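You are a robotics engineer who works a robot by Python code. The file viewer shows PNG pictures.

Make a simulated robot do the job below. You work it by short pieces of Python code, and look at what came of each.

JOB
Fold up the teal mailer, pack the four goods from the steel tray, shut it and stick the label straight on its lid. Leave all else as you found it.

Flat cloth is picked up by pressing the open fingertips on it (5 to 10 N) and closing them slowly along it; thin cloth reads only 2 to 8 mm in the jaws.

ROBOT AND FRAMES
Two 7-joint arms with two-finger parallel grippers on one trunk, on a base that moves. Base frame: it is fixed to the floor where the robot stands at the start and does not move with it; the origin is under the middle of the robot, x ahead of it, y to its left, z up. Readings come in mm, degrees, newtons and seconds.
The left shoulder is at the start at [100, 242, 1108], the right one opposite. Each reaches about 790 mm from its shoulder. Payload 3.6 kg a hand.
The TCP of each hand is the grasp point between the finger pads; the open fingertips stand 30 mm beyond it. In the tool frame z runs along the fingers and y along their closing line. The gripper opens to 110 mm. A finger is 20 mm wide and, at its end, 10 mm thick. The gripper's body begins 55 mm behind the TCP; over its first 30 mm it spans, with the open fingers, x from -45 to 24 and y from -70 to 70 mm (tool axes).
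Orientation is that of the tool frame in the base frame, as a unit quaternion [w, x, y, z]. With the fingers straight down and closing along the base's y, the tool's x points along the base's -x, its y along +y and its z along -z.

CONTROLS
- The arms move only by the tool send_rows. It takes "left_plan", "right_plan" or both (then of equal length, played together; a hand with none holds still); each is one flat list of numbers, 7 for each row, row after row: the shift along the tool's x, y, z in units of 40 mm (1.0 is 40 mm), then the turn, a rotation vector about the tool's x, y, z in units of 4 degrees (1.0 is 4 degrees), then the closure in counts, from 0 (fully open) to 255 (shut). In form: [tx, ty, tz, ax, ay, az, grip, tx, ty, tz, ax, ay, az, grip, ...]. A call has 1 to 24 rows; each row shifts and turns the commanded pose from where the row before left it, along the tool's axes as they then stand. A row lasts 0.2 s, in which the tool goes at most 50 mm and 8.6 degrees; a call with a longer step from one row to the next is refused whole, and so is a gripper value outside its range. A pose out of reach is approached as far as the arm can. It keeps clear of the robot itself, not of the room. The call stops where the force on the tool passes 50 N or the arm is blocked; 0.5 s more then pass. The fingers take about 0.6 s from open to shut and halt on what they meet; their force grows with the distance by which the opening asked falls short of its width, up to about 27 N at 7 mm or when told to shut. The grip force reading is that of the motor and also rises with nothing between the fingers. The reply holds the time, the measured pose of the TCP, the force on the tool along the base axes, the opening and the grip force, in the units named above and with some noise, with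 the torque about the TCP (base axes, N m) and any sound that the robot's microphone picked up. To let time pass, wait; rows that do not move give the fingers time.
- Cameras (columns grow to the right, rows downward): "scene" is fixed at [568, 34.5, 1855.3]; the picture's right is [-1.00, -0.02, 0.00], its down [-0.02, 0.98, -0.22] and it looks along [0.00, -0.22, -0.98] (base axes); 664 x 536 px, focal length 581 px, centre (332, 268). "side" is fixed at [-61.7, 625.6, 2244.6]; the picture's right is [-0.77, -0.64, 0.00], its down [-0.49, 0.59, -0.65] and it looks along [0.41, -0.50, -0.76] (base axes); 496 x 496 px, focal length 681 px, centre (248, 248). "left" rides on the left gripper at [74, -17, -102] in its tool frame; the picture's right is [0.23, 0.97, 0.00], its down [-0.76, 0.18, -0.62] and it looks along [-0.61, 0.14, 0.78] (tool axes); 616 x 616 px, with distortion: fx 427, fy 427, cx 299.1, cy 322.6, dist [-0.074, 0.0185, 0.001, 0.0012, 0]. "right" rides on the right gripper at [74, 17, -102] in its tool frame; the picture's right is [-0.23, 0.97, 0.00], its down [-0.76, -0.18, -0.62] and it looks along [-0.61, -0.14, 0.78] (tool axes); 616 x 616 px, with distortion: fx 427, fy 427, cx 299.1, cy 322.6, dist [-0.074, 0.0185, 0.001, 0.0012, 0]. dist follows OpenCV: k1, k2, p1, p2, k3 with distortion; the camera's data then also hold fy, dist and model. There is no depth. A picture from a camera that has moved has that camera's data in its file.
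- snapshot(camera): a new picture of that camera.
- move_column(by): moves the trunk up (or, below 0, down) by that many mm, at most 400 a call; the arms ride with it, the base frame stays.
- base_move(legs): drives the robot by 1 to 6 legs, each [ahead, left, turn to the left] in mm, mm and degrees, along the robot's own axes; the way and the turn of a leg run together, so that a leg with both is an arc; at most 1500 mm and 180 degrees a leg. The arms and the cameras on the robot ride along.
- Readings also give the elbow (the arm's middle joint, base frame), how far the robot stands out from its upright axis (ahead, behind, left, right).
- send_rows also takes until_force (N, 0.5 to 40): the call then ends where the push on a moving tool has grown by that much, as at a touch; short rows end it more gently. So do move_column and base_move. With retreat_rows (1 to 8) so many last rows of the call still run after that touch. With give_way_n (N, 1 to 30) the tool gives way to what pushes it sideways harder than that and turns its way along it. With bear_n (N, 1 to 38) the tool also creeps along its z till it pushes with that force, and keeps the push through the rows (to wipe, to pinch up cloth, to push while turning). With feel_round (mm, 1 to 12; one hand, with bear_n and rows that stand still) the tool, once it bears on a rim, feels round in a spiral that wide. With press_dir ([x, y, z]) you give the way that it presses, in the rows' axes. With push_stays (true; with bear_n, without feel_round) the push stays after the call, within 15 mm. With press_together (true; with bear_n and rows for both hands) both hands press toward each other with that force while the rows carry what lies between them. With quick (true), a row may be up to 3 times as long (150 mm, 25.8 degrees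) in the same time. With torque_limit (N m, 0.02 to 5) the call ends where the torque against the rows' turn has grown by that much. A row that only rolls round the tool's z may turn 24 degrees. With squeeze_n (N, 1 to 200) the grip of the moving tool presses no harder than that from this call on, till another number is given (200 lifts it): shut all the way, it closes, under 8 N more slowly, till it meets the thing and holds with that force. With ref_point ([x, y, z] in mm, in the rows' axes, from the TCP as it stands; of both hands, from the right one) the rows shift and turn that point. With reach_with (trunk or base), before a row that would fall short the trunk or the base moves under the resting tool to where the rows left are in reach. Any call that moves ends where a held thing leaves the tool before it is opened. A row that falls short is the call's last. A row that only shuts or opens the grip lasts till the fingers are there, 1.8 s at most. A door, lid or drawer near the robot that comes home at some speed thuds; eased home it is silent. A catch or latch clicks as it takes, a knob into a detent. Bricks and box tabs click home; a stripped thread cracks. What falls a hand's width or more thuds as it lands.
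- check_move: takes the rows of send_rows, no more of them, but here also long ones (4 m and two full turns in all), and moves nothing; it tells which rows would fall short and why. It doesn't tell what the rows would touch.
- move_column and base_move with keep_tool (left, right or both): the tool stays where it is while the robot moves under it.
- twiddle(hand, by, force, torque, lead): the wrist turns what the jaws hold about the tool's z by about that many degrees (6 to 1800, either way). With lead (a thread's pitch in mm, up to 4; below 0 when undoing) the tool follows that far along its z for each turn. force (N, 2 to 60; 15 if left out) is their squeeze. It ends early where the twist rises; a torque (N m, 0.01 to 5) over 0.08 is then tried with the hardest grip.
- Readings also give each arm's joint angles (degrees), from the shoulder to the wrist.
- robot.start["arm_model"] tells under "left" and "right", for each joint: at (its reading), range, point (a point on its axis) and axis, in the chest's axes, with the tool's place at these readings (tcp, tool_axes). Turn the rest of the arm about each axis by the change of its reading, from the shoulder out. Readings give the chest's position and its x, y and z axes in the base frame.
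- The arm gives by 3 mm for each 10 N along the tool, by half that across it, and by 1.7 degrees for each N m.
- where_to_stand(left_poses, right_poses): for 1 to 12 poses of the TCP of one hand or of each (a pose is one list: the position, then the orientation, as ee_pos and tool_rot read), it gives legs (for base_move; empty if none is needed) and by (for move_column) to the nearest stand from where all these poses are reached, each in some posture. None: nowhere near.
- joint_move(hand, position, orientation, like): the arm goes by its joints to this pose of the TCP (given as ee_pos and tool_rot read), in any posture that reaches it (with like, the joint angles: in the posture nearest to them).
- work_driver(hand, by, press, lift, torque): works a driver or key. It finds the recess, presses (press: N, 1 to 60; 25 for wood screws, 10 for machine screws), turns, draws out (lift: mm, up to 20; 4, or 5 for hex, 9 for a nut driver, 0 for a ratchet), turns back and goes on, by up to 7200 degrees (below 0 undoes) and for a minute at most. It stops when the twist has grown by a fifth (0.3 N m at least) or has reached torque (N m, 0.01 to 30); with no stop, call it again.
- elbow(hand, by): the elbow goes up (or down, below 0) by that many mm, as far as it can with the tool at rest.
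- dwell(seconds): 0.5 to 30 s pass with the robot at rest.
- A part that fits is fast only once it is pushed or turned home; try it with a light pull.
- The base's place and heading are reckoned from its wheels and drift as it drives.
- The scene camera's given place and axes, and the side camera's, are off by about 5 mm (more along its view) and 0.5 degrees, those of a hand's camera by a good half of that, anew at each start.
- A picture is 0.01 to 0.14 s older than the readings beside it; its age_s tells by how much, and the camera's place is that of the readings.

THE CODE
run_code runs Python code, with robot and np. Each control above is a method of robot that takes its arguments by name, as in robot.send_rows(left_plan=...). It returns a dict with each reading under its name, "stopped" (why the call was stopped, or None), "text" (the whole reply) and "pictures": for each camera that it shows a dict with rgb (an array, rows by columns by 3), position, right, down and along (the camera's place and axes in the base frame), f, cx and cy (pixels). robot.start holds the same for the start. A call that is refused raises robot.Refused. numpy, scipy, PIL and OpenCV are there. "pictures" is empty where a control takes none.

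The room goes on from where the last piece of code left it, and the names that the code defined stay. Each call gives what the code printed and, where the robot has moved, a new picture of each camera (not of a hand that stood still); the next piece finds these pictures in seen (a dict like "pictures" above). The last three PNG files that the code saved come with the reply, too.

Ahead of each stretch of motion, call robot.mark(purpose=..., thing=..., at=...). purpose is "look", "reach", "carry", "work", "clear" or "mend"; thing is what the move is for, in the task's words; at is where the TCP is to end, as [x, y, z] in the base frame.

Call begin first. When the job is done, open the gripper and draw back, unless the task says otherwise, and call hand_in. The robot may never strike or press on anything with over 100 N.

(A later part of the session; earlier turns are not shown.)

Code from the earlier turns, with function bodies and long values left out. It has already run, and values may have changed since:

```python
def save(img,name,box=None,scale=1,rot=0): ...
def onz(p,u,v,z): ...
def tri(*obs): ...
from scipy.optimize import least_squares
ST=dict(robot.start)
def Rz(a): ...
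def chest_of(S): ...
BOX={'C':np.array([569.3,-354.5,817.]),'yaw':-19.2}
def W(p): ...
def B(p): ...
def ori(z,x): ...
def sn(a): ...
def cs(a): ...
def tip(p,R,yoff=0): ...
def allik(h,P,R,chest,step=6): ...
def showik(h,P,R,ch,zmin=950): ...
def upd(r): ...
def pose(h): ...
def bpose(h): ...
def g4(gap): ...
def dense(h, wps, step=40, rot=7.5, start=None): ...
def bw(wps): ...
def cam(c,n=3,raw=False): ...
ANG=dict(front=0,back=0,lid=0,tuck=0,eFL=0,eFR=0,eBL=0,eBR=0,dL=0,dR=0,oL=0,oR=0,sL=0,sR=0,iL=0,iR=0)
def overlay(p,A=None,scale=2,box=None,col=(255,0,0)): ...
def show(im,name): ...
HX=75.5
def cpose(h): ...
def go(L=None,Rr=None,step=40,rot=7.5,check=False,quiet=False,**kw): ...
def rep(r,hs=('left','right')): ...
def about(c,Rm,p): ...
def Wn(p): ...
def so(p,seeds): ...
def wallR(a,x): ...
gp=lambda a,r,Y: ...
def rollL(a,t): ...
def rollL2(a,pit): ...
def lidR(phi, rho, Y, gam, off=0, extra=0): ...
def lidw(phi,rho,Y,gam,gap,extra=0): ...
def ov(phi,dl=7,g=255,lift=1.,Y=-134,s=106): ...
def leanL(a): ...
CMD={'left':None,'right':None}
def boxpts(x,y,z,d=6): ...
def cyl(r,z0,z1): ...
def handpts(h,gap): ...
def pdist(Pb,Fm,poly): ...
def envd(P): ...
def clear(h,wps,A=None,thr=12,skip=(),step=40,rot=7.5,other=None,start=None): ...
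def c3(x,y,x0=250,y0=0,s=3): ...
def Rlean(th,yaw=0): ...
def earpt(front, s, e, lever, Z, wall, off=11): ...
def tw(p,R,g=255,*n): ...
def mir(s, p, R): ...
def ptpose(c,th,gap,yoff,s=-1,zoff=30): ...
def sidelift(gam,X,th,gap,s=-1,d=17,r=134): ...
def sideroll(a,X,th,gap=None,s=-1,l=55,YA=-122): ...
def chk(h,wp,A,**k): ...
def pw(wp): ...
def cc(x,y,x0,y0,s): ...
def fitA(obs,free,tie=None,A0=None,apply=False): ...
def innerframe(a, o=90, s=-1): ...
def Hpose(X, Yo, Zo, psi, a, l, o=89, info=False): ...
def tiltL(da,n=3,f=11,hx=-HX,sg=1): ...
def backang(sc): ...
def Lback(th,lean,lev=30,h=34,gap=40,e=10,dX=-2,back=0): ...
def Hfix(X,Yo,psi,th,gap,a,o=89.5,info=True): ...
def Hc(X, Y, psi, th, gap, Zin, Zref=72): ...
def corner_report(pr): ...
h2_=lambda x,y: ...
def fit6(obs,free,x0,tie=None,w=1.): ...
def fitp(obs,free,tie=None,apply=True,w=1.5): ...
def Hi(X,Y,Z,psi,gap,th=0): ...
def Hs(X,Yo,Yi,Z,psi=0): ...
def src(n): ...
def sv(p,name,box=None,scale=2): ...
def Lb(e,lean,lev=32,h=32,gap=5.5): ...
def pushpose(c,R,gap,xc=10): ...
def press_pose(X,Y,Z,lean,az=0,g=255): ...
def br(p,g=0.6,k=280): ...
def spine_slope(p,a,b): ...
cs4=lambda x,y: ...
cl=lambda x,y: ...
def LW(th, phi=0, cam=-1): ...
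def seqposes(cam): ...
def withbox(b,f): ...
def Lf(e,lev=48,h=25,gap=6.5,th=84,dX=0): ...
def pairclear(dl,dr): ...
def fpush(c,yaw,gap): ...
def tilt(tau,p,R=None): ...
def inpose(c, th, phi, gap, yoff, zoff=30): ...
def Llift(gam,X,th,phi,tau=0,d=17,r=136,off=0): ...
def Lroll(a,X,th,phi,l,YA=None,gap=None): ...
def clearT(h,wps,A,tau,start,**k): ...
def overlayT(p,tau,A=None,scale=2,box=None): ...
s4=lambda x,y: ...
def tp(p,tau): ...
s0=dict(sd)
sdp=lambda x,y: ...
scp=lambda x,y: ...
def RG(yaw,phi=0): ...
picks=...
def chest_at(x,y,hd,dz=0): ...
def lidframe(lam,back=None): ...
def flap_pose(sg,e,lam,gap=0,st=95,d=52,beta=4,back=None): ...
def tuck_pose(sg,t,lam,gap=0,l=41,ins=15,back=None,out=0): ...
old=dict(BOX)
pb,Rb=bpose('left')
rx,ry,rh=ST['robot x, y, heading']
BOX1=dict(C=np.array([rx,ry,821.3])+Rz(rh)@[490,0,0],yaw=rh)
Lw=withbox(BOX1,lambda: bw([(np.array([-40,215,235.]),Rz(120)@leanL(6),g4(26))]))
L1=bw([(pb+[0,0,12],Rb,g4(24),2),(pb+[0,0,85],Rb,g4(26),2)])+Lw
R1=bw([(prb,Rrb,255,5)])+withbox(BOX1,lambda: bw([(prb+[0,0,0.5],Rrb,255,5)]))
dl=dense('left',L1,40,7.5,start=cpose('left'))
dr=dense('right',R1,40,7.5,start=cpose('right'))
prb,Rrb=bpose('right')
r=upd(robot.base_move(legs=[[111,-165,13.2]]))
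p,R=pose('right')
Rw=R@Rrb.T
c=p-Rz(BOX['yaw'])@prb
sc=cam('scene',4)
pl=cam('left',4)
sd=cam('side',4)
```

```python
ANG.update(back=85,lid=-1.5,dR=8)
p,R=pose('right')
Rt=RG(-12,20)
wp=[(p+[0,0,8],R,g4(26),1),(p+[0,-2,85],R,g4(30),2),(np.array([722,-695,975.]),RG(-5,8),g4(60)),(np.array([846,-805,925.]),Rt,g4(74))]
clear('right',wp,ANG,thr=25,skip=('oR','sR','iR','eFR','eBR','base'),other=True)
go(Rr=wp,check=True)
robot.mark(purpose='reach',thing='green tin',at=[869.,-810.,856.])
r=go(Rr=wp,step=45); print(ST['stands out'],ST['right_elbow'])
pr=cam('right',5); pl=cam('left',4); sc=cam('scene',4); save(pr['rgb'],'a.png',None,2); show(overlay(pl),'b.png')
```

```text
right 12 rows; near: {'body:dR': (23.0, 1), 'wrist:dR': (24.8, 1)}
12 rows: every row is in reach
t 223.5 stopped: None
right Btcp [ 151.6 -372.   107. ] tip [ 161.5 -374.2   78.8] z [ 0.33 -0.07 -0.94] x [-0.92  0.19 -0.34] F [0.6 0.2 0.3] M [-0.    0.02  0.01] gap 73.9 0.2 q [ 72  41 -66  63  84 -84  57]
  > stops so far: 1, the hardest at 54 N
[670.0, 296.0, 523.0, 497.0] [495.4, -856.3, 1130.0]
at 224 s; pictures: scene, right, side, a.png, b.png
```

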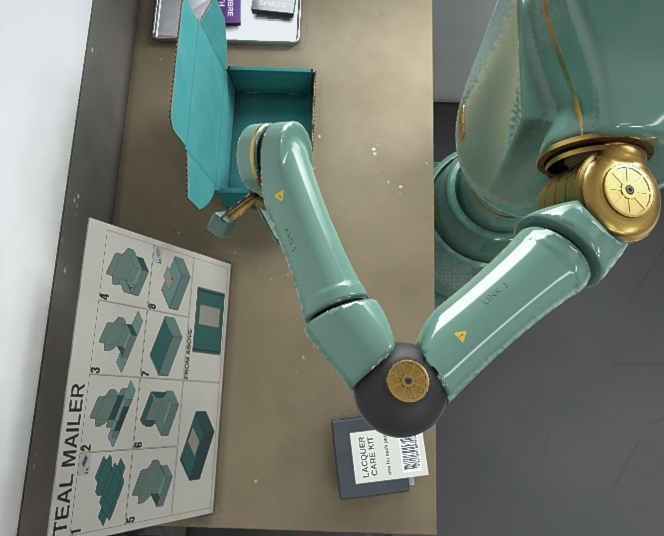

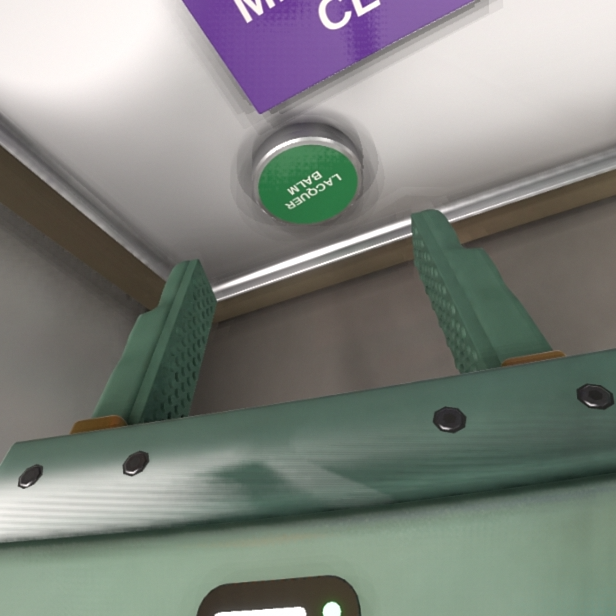

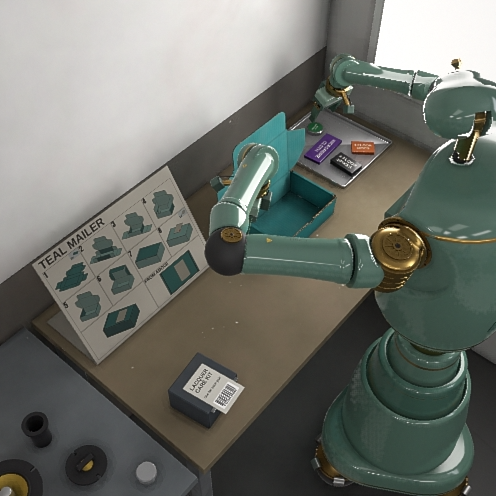

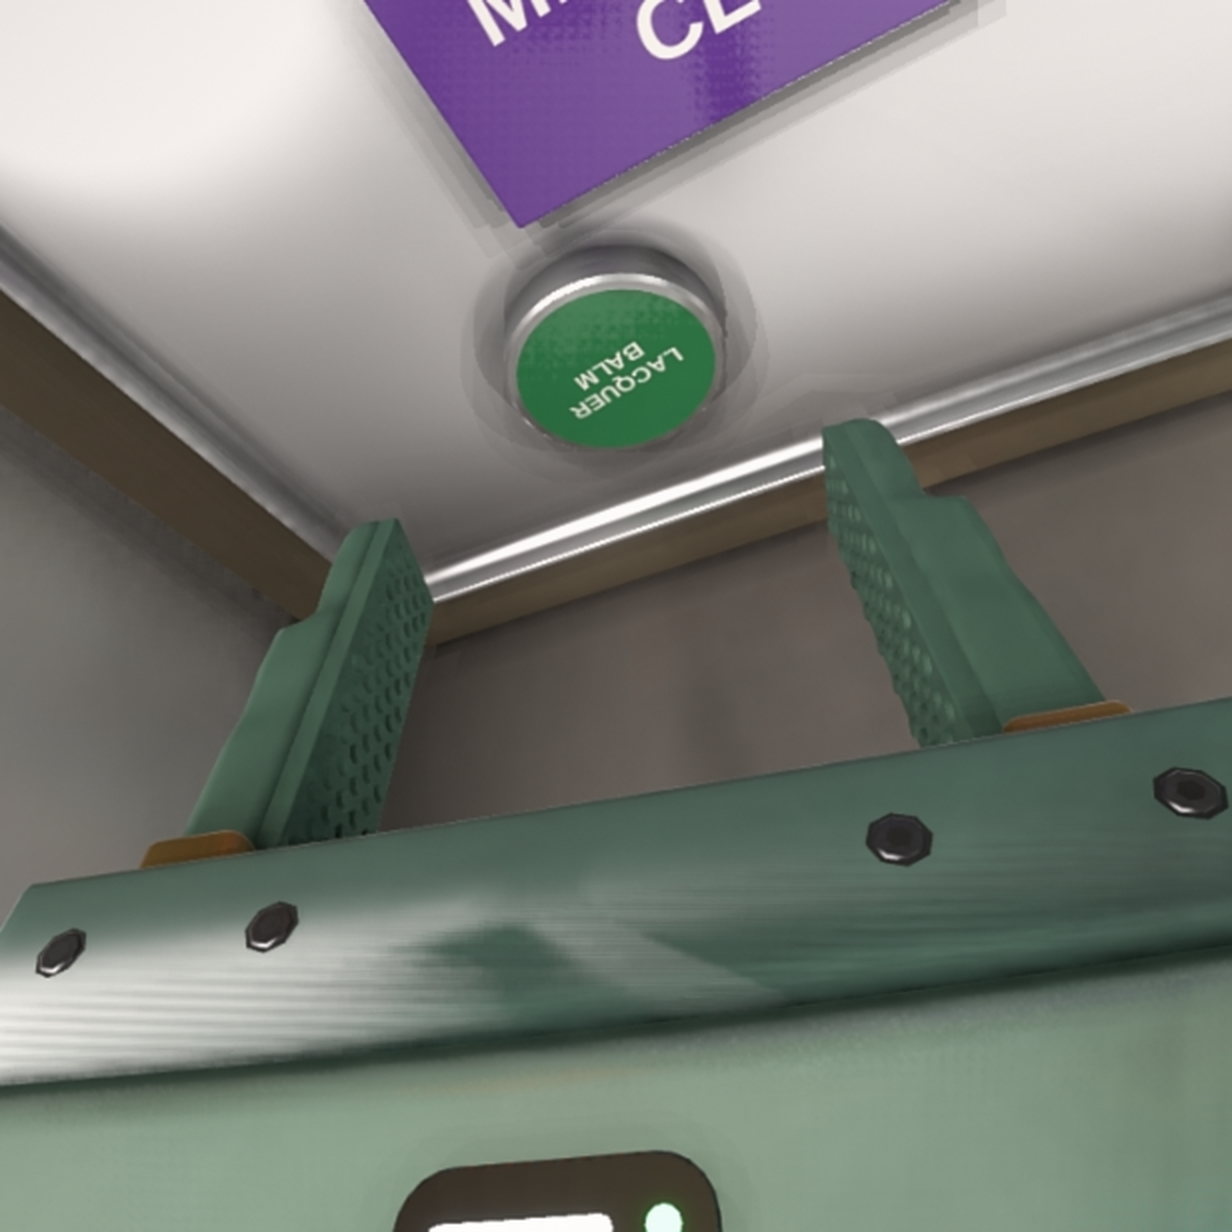

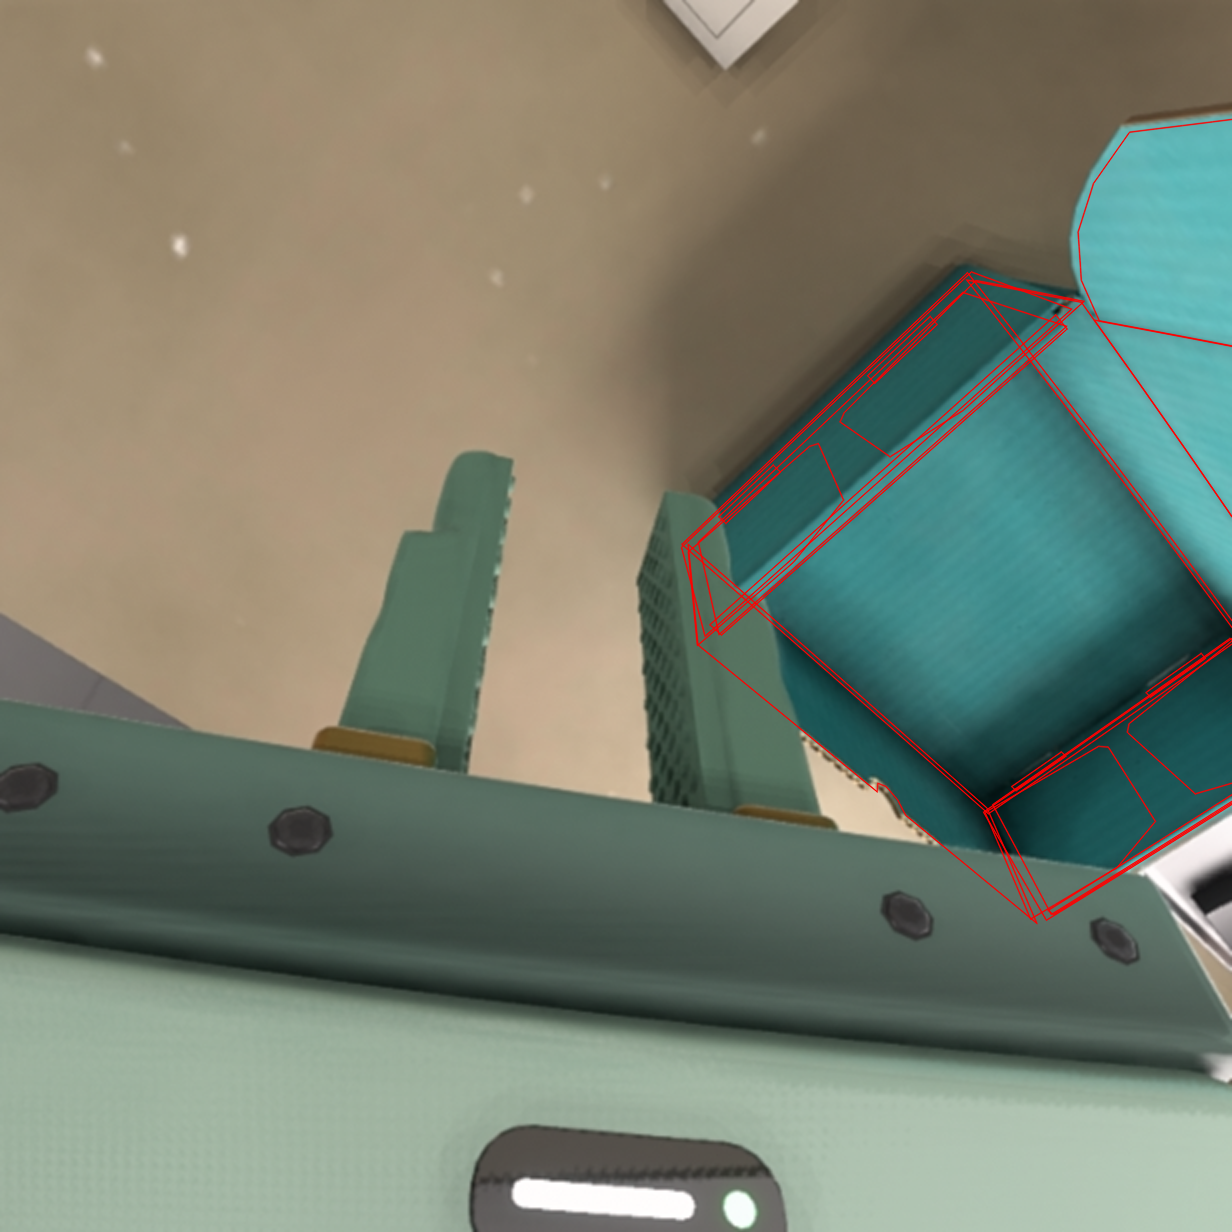

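```python
sd=cam('side',10)
print('tin top',tri((pr,*h2_(616,368)),(s0,*sdp(531,269))))
print('purple corner',tri((pr,*h2_(521,227)),(s0,*sdp(648,333))))
def circ(p,pts,z):
    P=np.array([onz(p,*h2_(*q),z)[:2] for q in pts]); f=least_squares(lambda x:np.linalg.norm(P-x[:2],axis=1)-x[2],[*P.mean(0),25]); return f.x.round(1),f.fun.round(1)
for z in (836,840,844): print(z,'label',circ(pr,[(517,375),(620,289),(716,360),(612,447),(550,312),(690,312)],z),'rim',circ(pr,[(506,368),(616,272),(724,355),(612,449)],z-1)[0])
for z in (821,823): print(z,'foot',circ(pr,[(508,335),(540,275),(615,243),(690,268),(724,325)],z))
print('tray rim',[onz(pr,*h2_(*q),834).round(0) for q in ((440,592),(800,455),(1200,318))],'table back',onz(pr,*h2_(500,622),820).round(0),'wall',onz(pr,*h2_(150,510),820).round(0))
print('purple edge',[onz(pr,*h2_(*q),834).round(1) for q in ((521,227),(950,3),(362,2))])
ch=chest_of(ST)
for k,(p,R) in picks.items():
    S=[s for s in allik('right',np.array(p,float),R,ch,3) if s[1][5]<0 and s[0]>15]
    print(k,[(int(s[2][2]),int(s[2][1])) for s in sorted(S,key=lambda s:s[2][2])[::4]])
```

```text
tin top (array([ 869.3, -811.3,  839.4]), [1.9, 1.9])
purple corner (array([ 826.7, -814.2,  836.6]), [0.5, 0.5])
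836 label (array([ 871.8, -812.4,   23.9]), array([-0.1, -0. ,  0.1,  0. ,  0.2, -0.2])) rim [ 870.9 -812.2   26.3]
840 label (array([ 868.5, -811.4,   23.3]), array([-0.1, -0. ,  0.1,  0. ,  0.2, -0.2])) rim [ 867.7 -811.1   25.6]
844 label (array([ 865.2, -810.3,   22.7]), array([-0.1, -0. ,  0.1,  0. ,  0.2, -0.2])) rim [ 864.4 -810.1   25. ]
821 foot (array([ 874.3, -812.3,   27.1]), array([-0.1, -0.1,  0.4, -0.5,  0.2]))
823 foot (array([ 872.7, -811.8,   26.8]), array([-0.1, -0.1,  0.4, -0.5,  0.2]))
tray rim [array([ 928., -899.,  834.]), array([ 922., -779.,  834.]), array([ 922., -677.,  834.])] table back [ 971. -901.  820.] wall [ 864. -962.  820.]
purple edge [array([ 828.7, -814.9,  834. ]), array([ 824.2, -728.8,  834. ]), array([ 780.8, -818.9,  834. ])]
tin [(1060, -730), (1060, -724), (1062, -717), (1063, -711), (1066, -704), (1069, -699), (1072, -693), (1077, -688), (1081, -684), (1087, -680), (1092, -677), (1098, -674), (1104, -672), (1111, -671), (1117, -670), (1124, -671), (1130, -671), (1137, -673), (1143, -675), (1150, -678), (1155, -682), (1161, -686)]
orange [(960, -740), (961, -723), (964, -706), (968, -690), (974, -676), (982, -662), (997, -849), (1021, -877), (1050, -900), (1083, -917), (1117, -928), (1152, -932), (1185, -929)]
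purple [(1033, -709), (1033, -719), (1035, -730), (1038, -740), (1041, -750), (1046, -759), (1051, -768), (1065, -784), (1081, -797), (1099, -807), (1119, -812), (1139, -813), (1159, -809), (1177, -802)]
black [(948, -692), (949, -672), (952, -652), (959, -761), (976, -798), (999, -831), (1028, -859), (1061, -879), (1097, -892), (1135, -897), (1172, -894), (1207, -882)]
at 224 s; pictures: none, as the robot has not moved
```

```python
CMD['right']=None
def gpose(c,R,zlow):
    # TCP with the pads' middle on c (x,y) a little above the tips, and the lowest tip corner at height zlow
    zt=zlow+10*abs(R[2,0]); a=R[:,2]; t=np.array([c[0],c[1],zt])+np.r_[a[:2]/-a[2]*5,0]
    return t-30*a
pt=gpose((869.5,-811.5),Rt,827)
r=go(Rr=[(pt-14*Rt[:,2],Rt,g4(70),2),(pt,Rt,g4(66),2),(pt,Rt,255,2)])
print(pose('right')[0],pt,ST['right_elbow'])
pr=cam('right',3); save(pr['rgb'],'a.png',None,1.5)
```

```text
t 225.4 stopped: None
right Btcp [ 176.2 -375.6   34.2] tip [ 186.2 -377.6    6. ] z [ 0.33 -0.07 -0.94] x [-0.92  0.19 -0.34] F [ 0.1 -0.2  1.7] M [-0.05  0.01 -0.01] gap 52.6 27.2 q [ 70  29 -65  39  79 -70  41]
  > stops so far: 1, the hardest at 54 N
[ 866.  -809.3  855.5] [ 861.24 -809.75  858.61] [517.9, -803.3, 1102.0]
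at 225 s; pictures: scene, right, side, a.png
```

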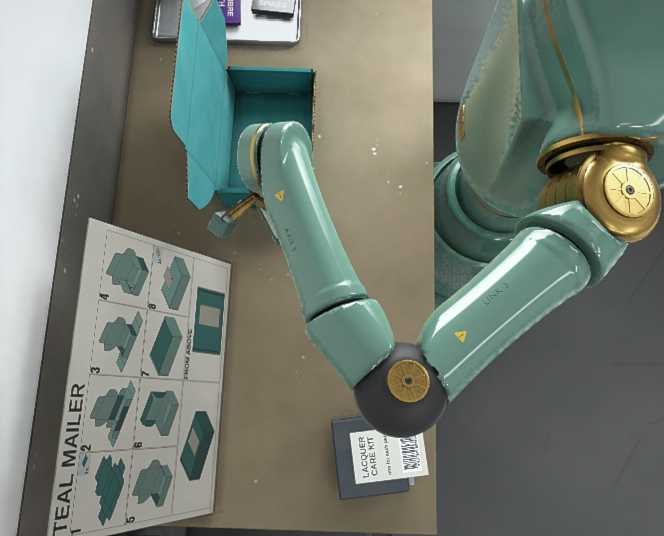

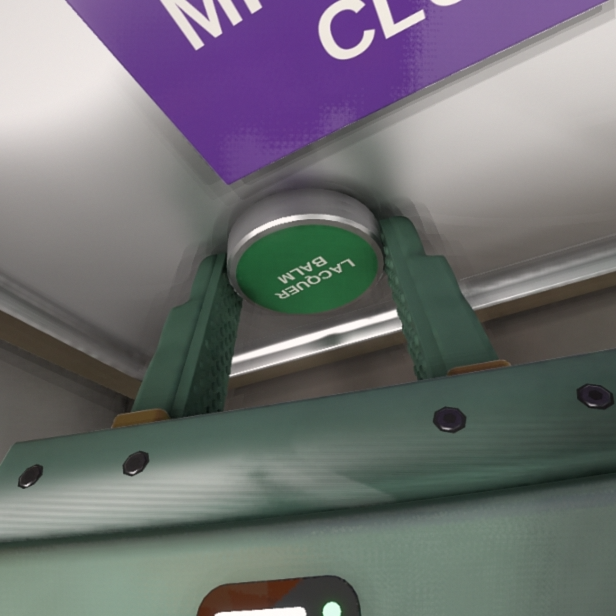

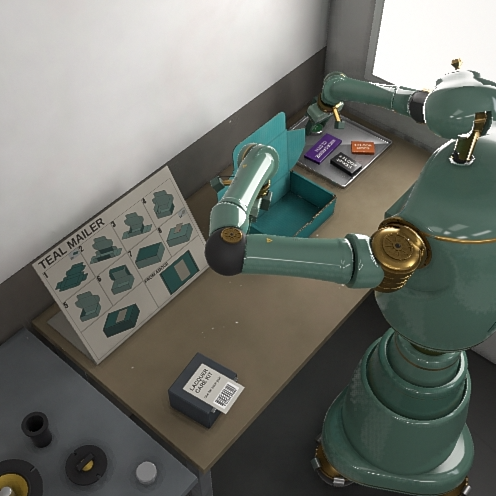

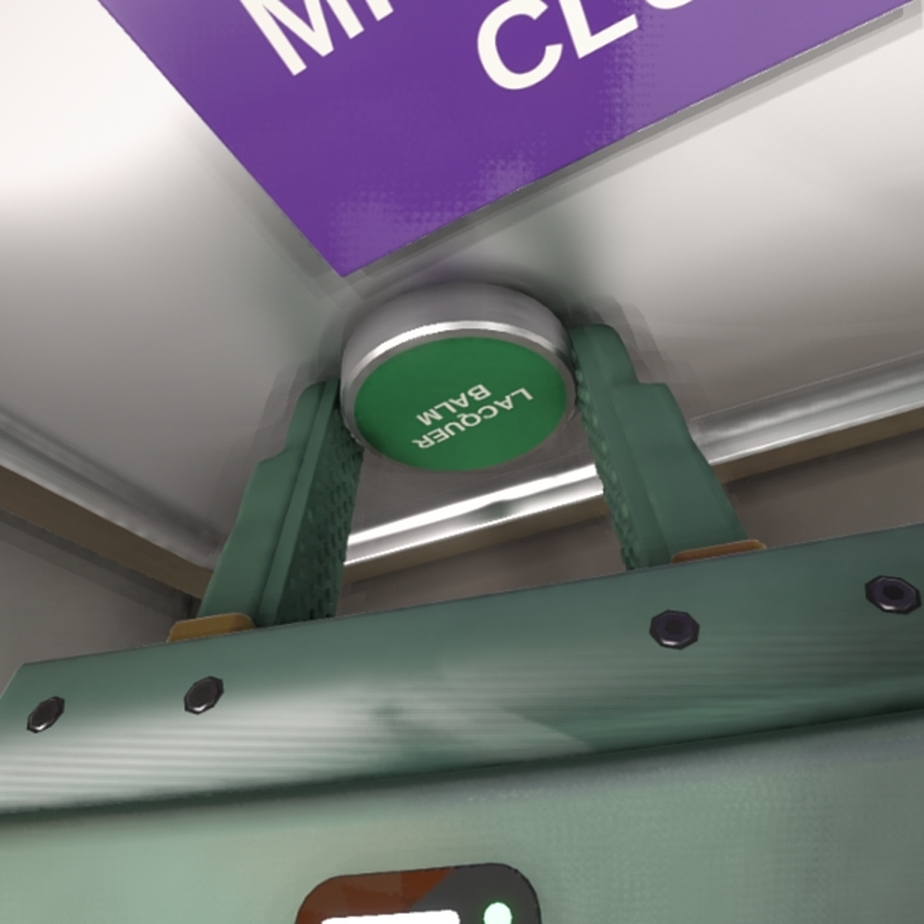

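```python
c=onz(pr,*cc(462,403,0,0,1.5),839.5); p,R=pose('right'); print('tin',c.round(1))
tin_rel=R.T@(np.array([c[0],c[1],822.5])-p); tin_R=R.copy()
CMD['right']=None
robot.mark(purpose='carry',thing='green tin',at=list(map(float,W([-38,2,36]))))
r=go(Rr=[(p+[-12,3,45],R,255,2)]); print(ST['right_elbow'])
r=upd(robot.elbow(hand='right',by=-55)); rep(r,('right',)); print(ST['right_elbow'],ST['stands out'])
```

```text
tin [ 865.6 -806.7  839.5]
t 226.3 stopped: None
right Btcp [ 165.3 -373.4   80.4] tip [ 175.3 -375.3   52.2] z [ 0.34 -0.06 -0.94] x [-0.92  0.19 -0.34] F [-0.8 -0.2 -0.7] M [ 0.01  0.02 -0.02] gap 52.6 26.9 q [ 71  36 -64  55  81 -80  51]
  > stops so far: 1, the hardest at 54 N
[508.1, -833.5, 1111.6]
t 227.4 stopped: None
right Btcp [ 164.8 -372.3   83.2] tip [ 174.8 -374.2   55. ] z [ 0.34 -0.06 -0.94] x [-0.92  0.19 -0.34] F [-0.2  0.7  0.5] M [0.01 0.   0.  ] gap 52.6 27.4 q [ 59  27 -30  55  63 -94  46]
  > stops so far: 1, the hardest at 54 N
[500.4, -802.4, 1065.1] [682.0, 296.0, 523.0, 443.0]
at 227 s; pictures: scene, right, side
```

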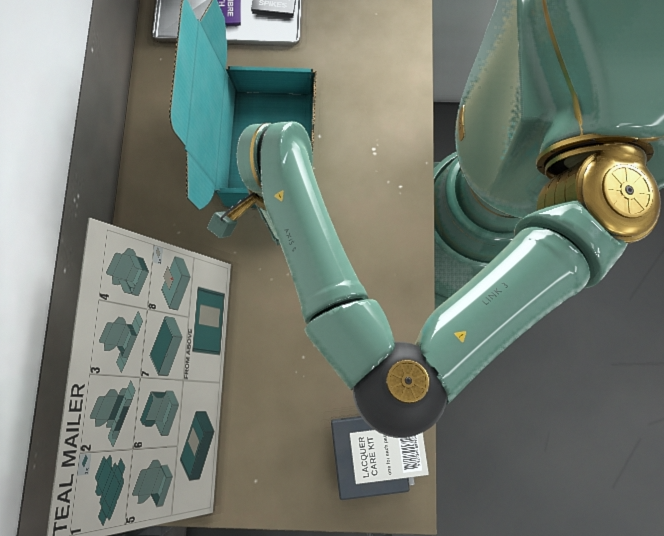

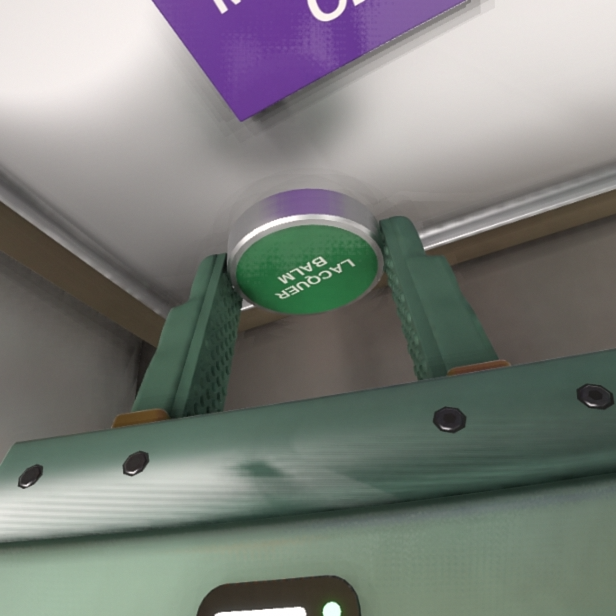

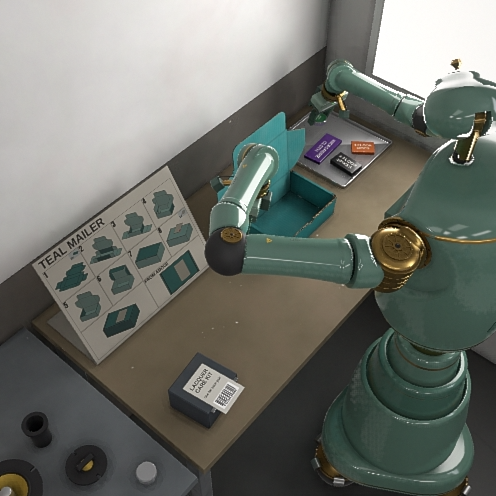

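```python
CMD['right']=None
def place_pose(XY,rel,R,dz=0):
    Rw=Rz(BOX['yaw'])@R; return W([XY[0],XY[1],2+dz])-Rw@rel,Rw
pp,Rp_=place_pose((-38,2),tin_rel,Rz(12)@tin_R)
wp=[(np.array([745,-715,935.]),Rz(6)@tin_R,255),(np.array([690,-620,958.]),Rp_,255),(pp+[5,-30,100],Rp_,255),(pp+[0,0,40],Rp_,255)]
clear('right',wp,ANG,thr=20,other=True); print(B(pp))
r=go(Rr=wp,step=45); print(ST['right_elbow'],ST['stands out'])
pr=cam('right',4); show(overlay(pr),'a.png'); pl=cam('left',4); show(overlay(pl),'b.png')
```

```text
right 14 rows; near: {}
[-37.08  -0.44  35.  ]
t 230.5 stopped: None
right Btcp [-37.6   0.5  70.5] tip [-27.3   0.4  42.3] z [ 0.34 -0.   -0.94] x [-0.94 -0.   -0.34] F [-0.6  0.3 -1.2] M [ 0.03  0.   -0.02] gap 52.6 26.4 q [  47    7  -62  100   68 -129  111]
  > stops so far: 1, the hardest at 54 N
[476.5, -685.3, 991.9] [516.0, 296.0, 523.0, 317.0]
at 230 s; pictures: scene, right, side, a.png, b.png
```

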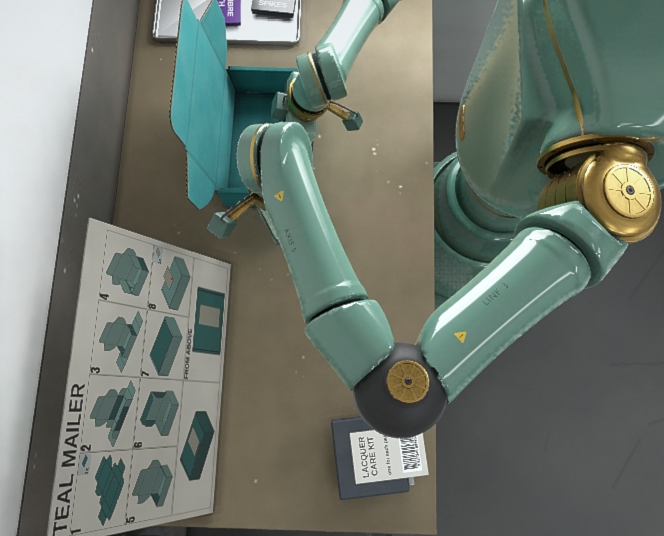

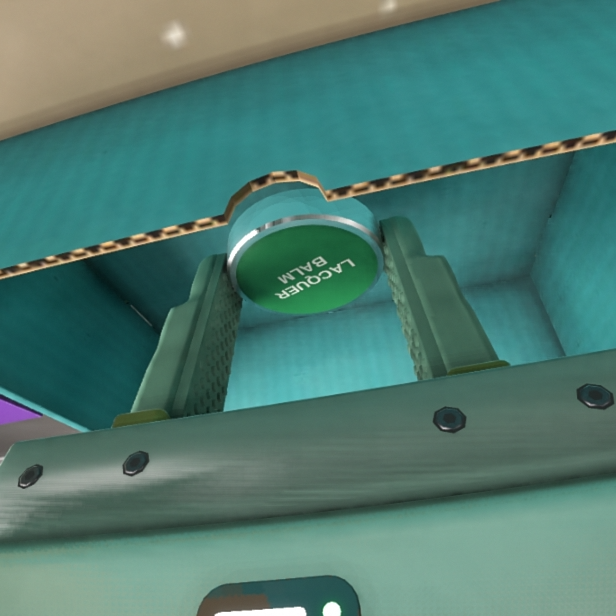

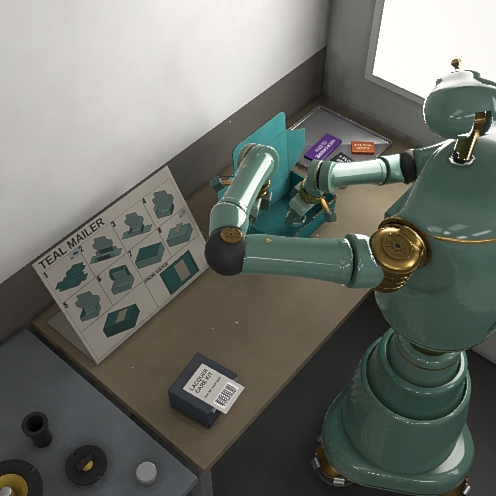

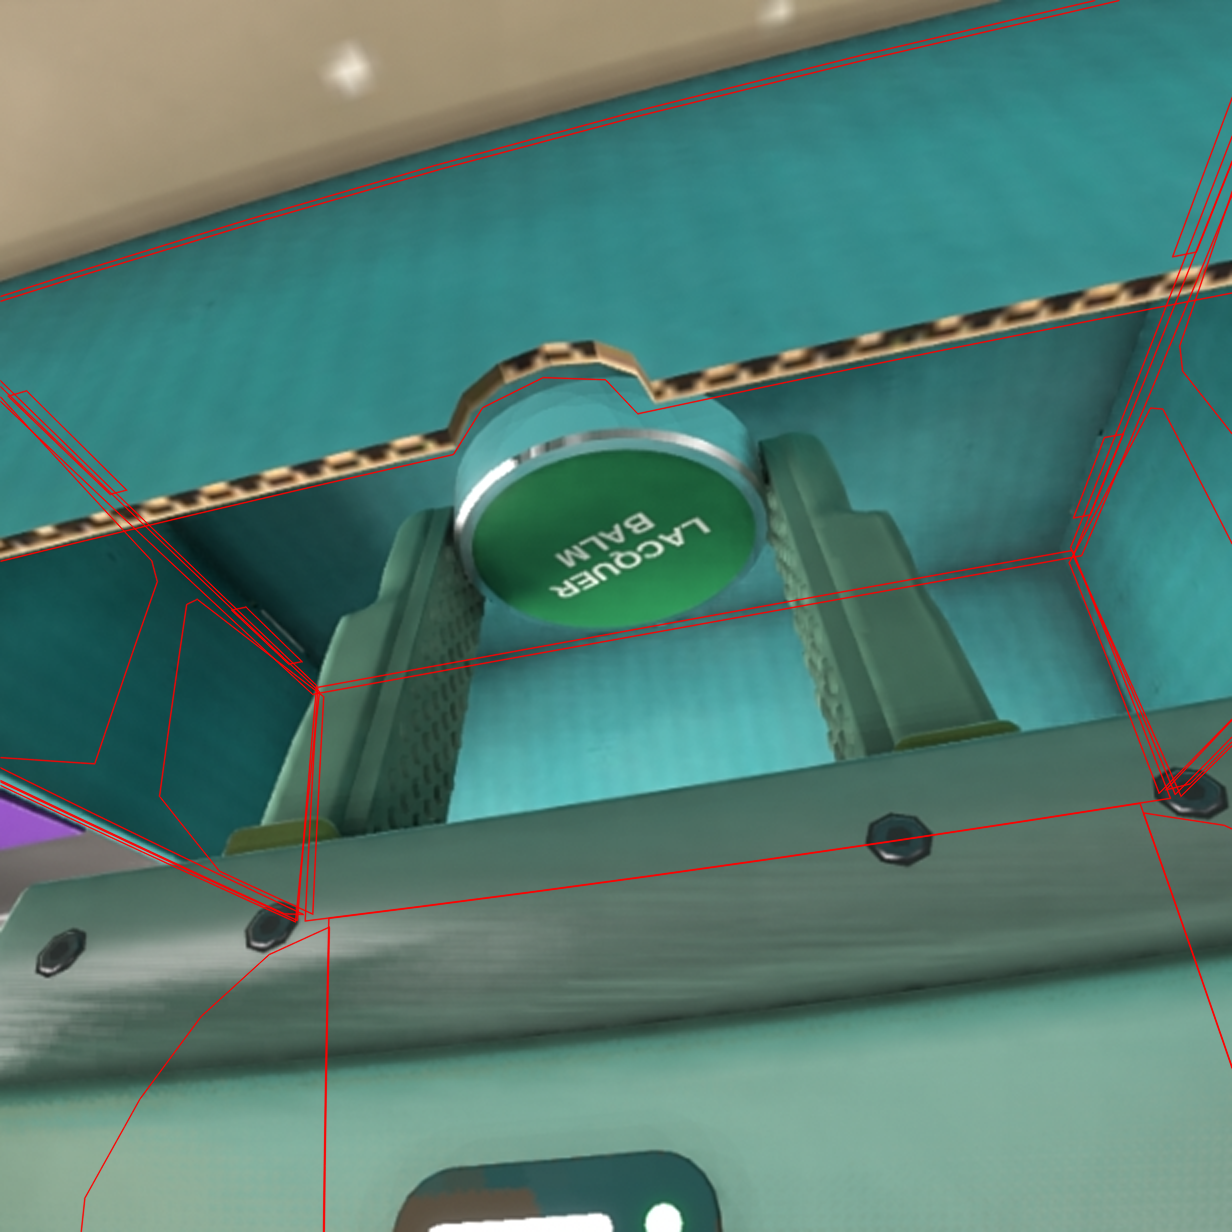

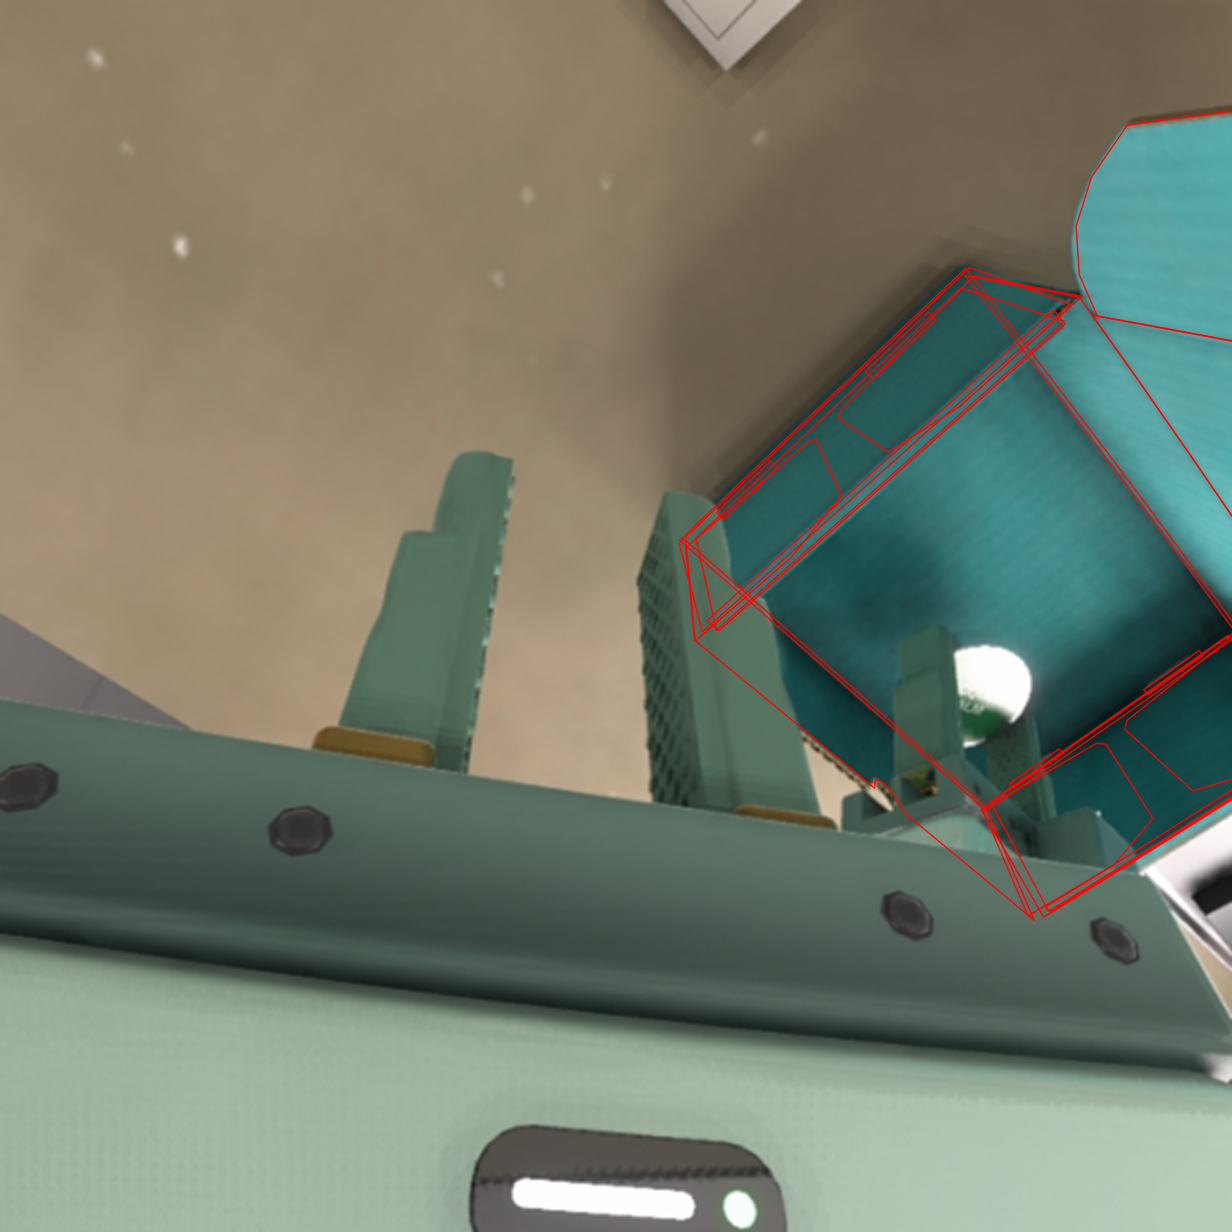

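```python
CMD['right']=None
r=go(Rr=[(pp+[0,0,8],Rp_,255,2)],quiet=True)
r=go(Rr=[(pp+[0,0,-5],Rp_,255,6)],until_force=4)
pr=cam('right',3); save(pr['rgb'],'a.png',None,1.5)
```

```text
t 233.8 stopped: stopped in row 6 (right hand): the force on the tool changed by as much as was asked; the commanded pose now lies on the row's line, as far along as the tool got
right Btcp [-35.5  -1.9  32.8] tip [-25.1  -1.7   4.7] z [ 0.35  0.01 -0.94] x [-0.94  0.   -0.35] F [-0.   1.   2.1] M [-0.05  0.06 -0.03] gap 52.6 27.2 q [  45    8  -64   96   60 -118  105]
  > stops so far: 1, the hardest at 54 N
at 234 s; pictures: scene, right, side, a.png
```

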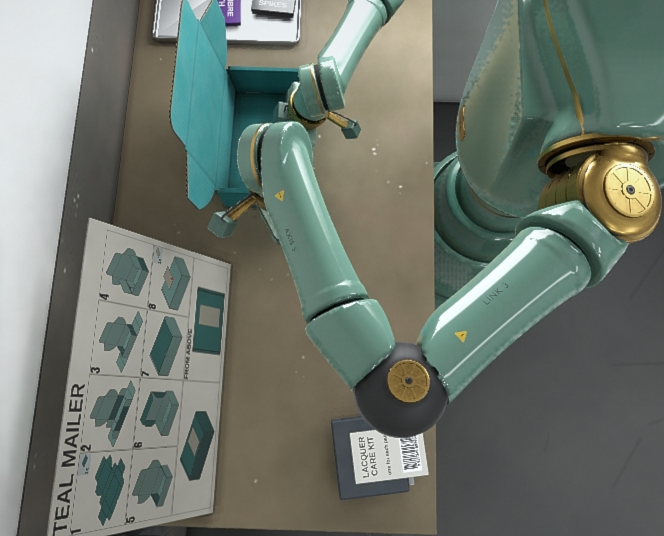

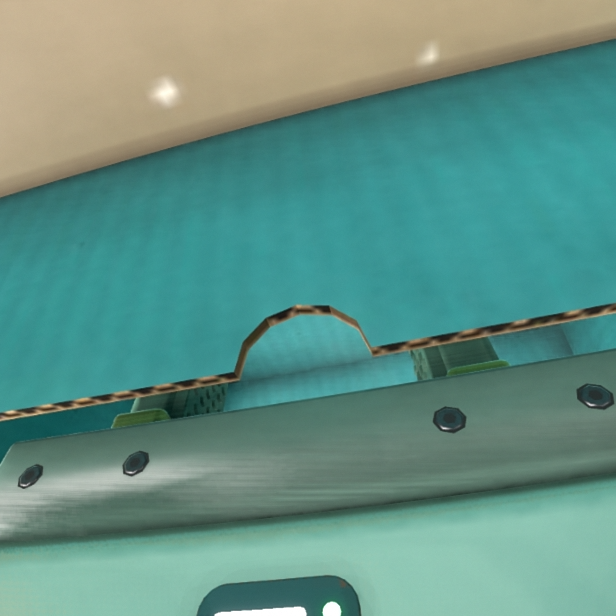

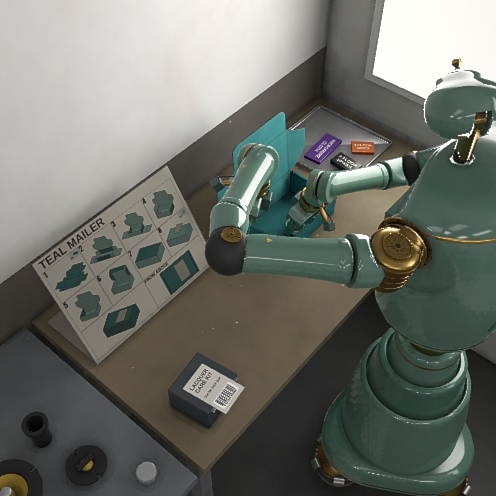

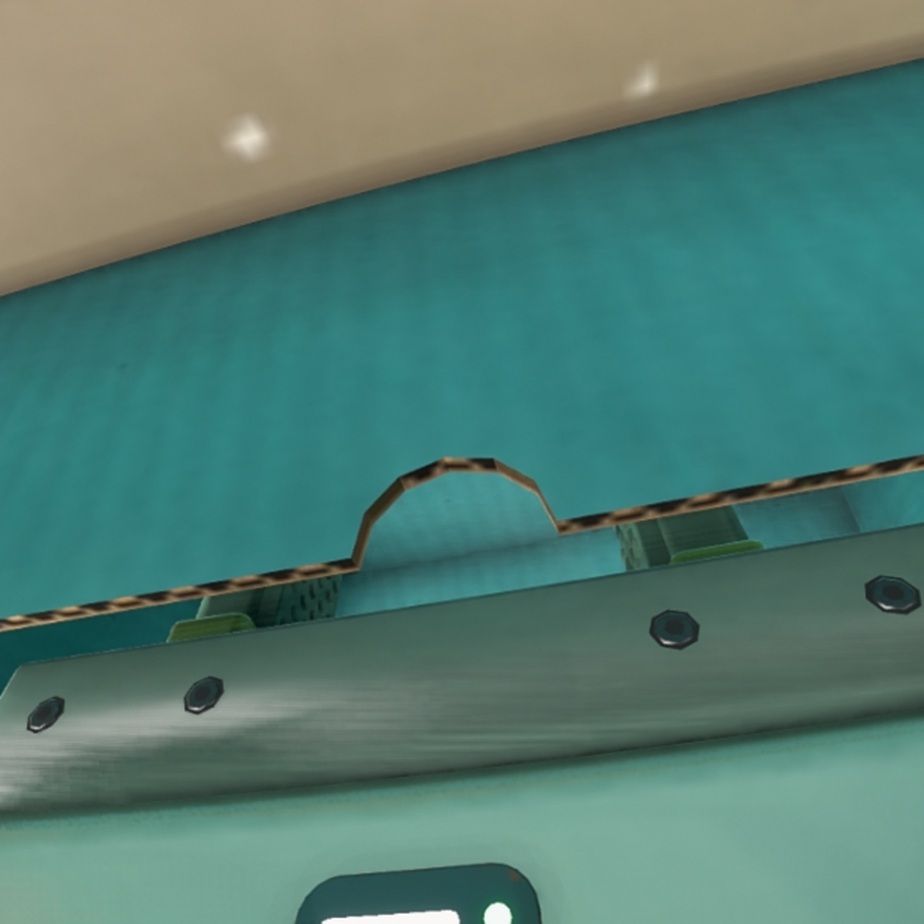

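```python
CMD['right']=None
p,R=pose('right'); Ro=RG(36,11)
po=gpose((702,-833),Ro,826)
wp=[(p+[0,0,1],R,g4(62),2),(p+[4,0,45],R,g4(62),1),(p+[12,-30,100],R,g4(64),2),(np.array([690,-640,958.]),RG(16,14),g4(68)),(po-62*Ro[:,2],Ro,g4(68))]
clear('right',wp[1:],ANG,thr=18,other=True)
robot.mark(purpose='reach',thing='orange box',at=list(map(float,po)))
r=go(Rr=wp[:4],step=45,quiet=True); print(ST['right_elbow'],ST['stands out'])
S=[s for s in allik('right',wp[4][0],Ro,chest_of(ST),3) if s[1][5]<0]; q=np.array(ST['right_joint angles']); s=min(S,key=lambda s:np.linalg.norm(s[1]-q)); print('expect',s[1].round(0),s[2].round(0))
if s[2][1]>-880:
    r=go(Rr=wp[4:],step=45); print(ST['right_elbow'],ST['stands out'])
pr=cam('right',5); save(pr['rgb'],'a.png',None,2); pl=cam('left',4); show(overlay(pl),'b.png')
```

```text
right 15 rows; near: {}
[445.9, -825.2, 1022.6] [524.0, 296.0, 523.0, 473.0]
expect [  32.   45.  -11.   92.   96. -123.   17.] [ 381. -888. 1030.]
at 237 s; pictures: scene, right, side, a.png, b.png
```

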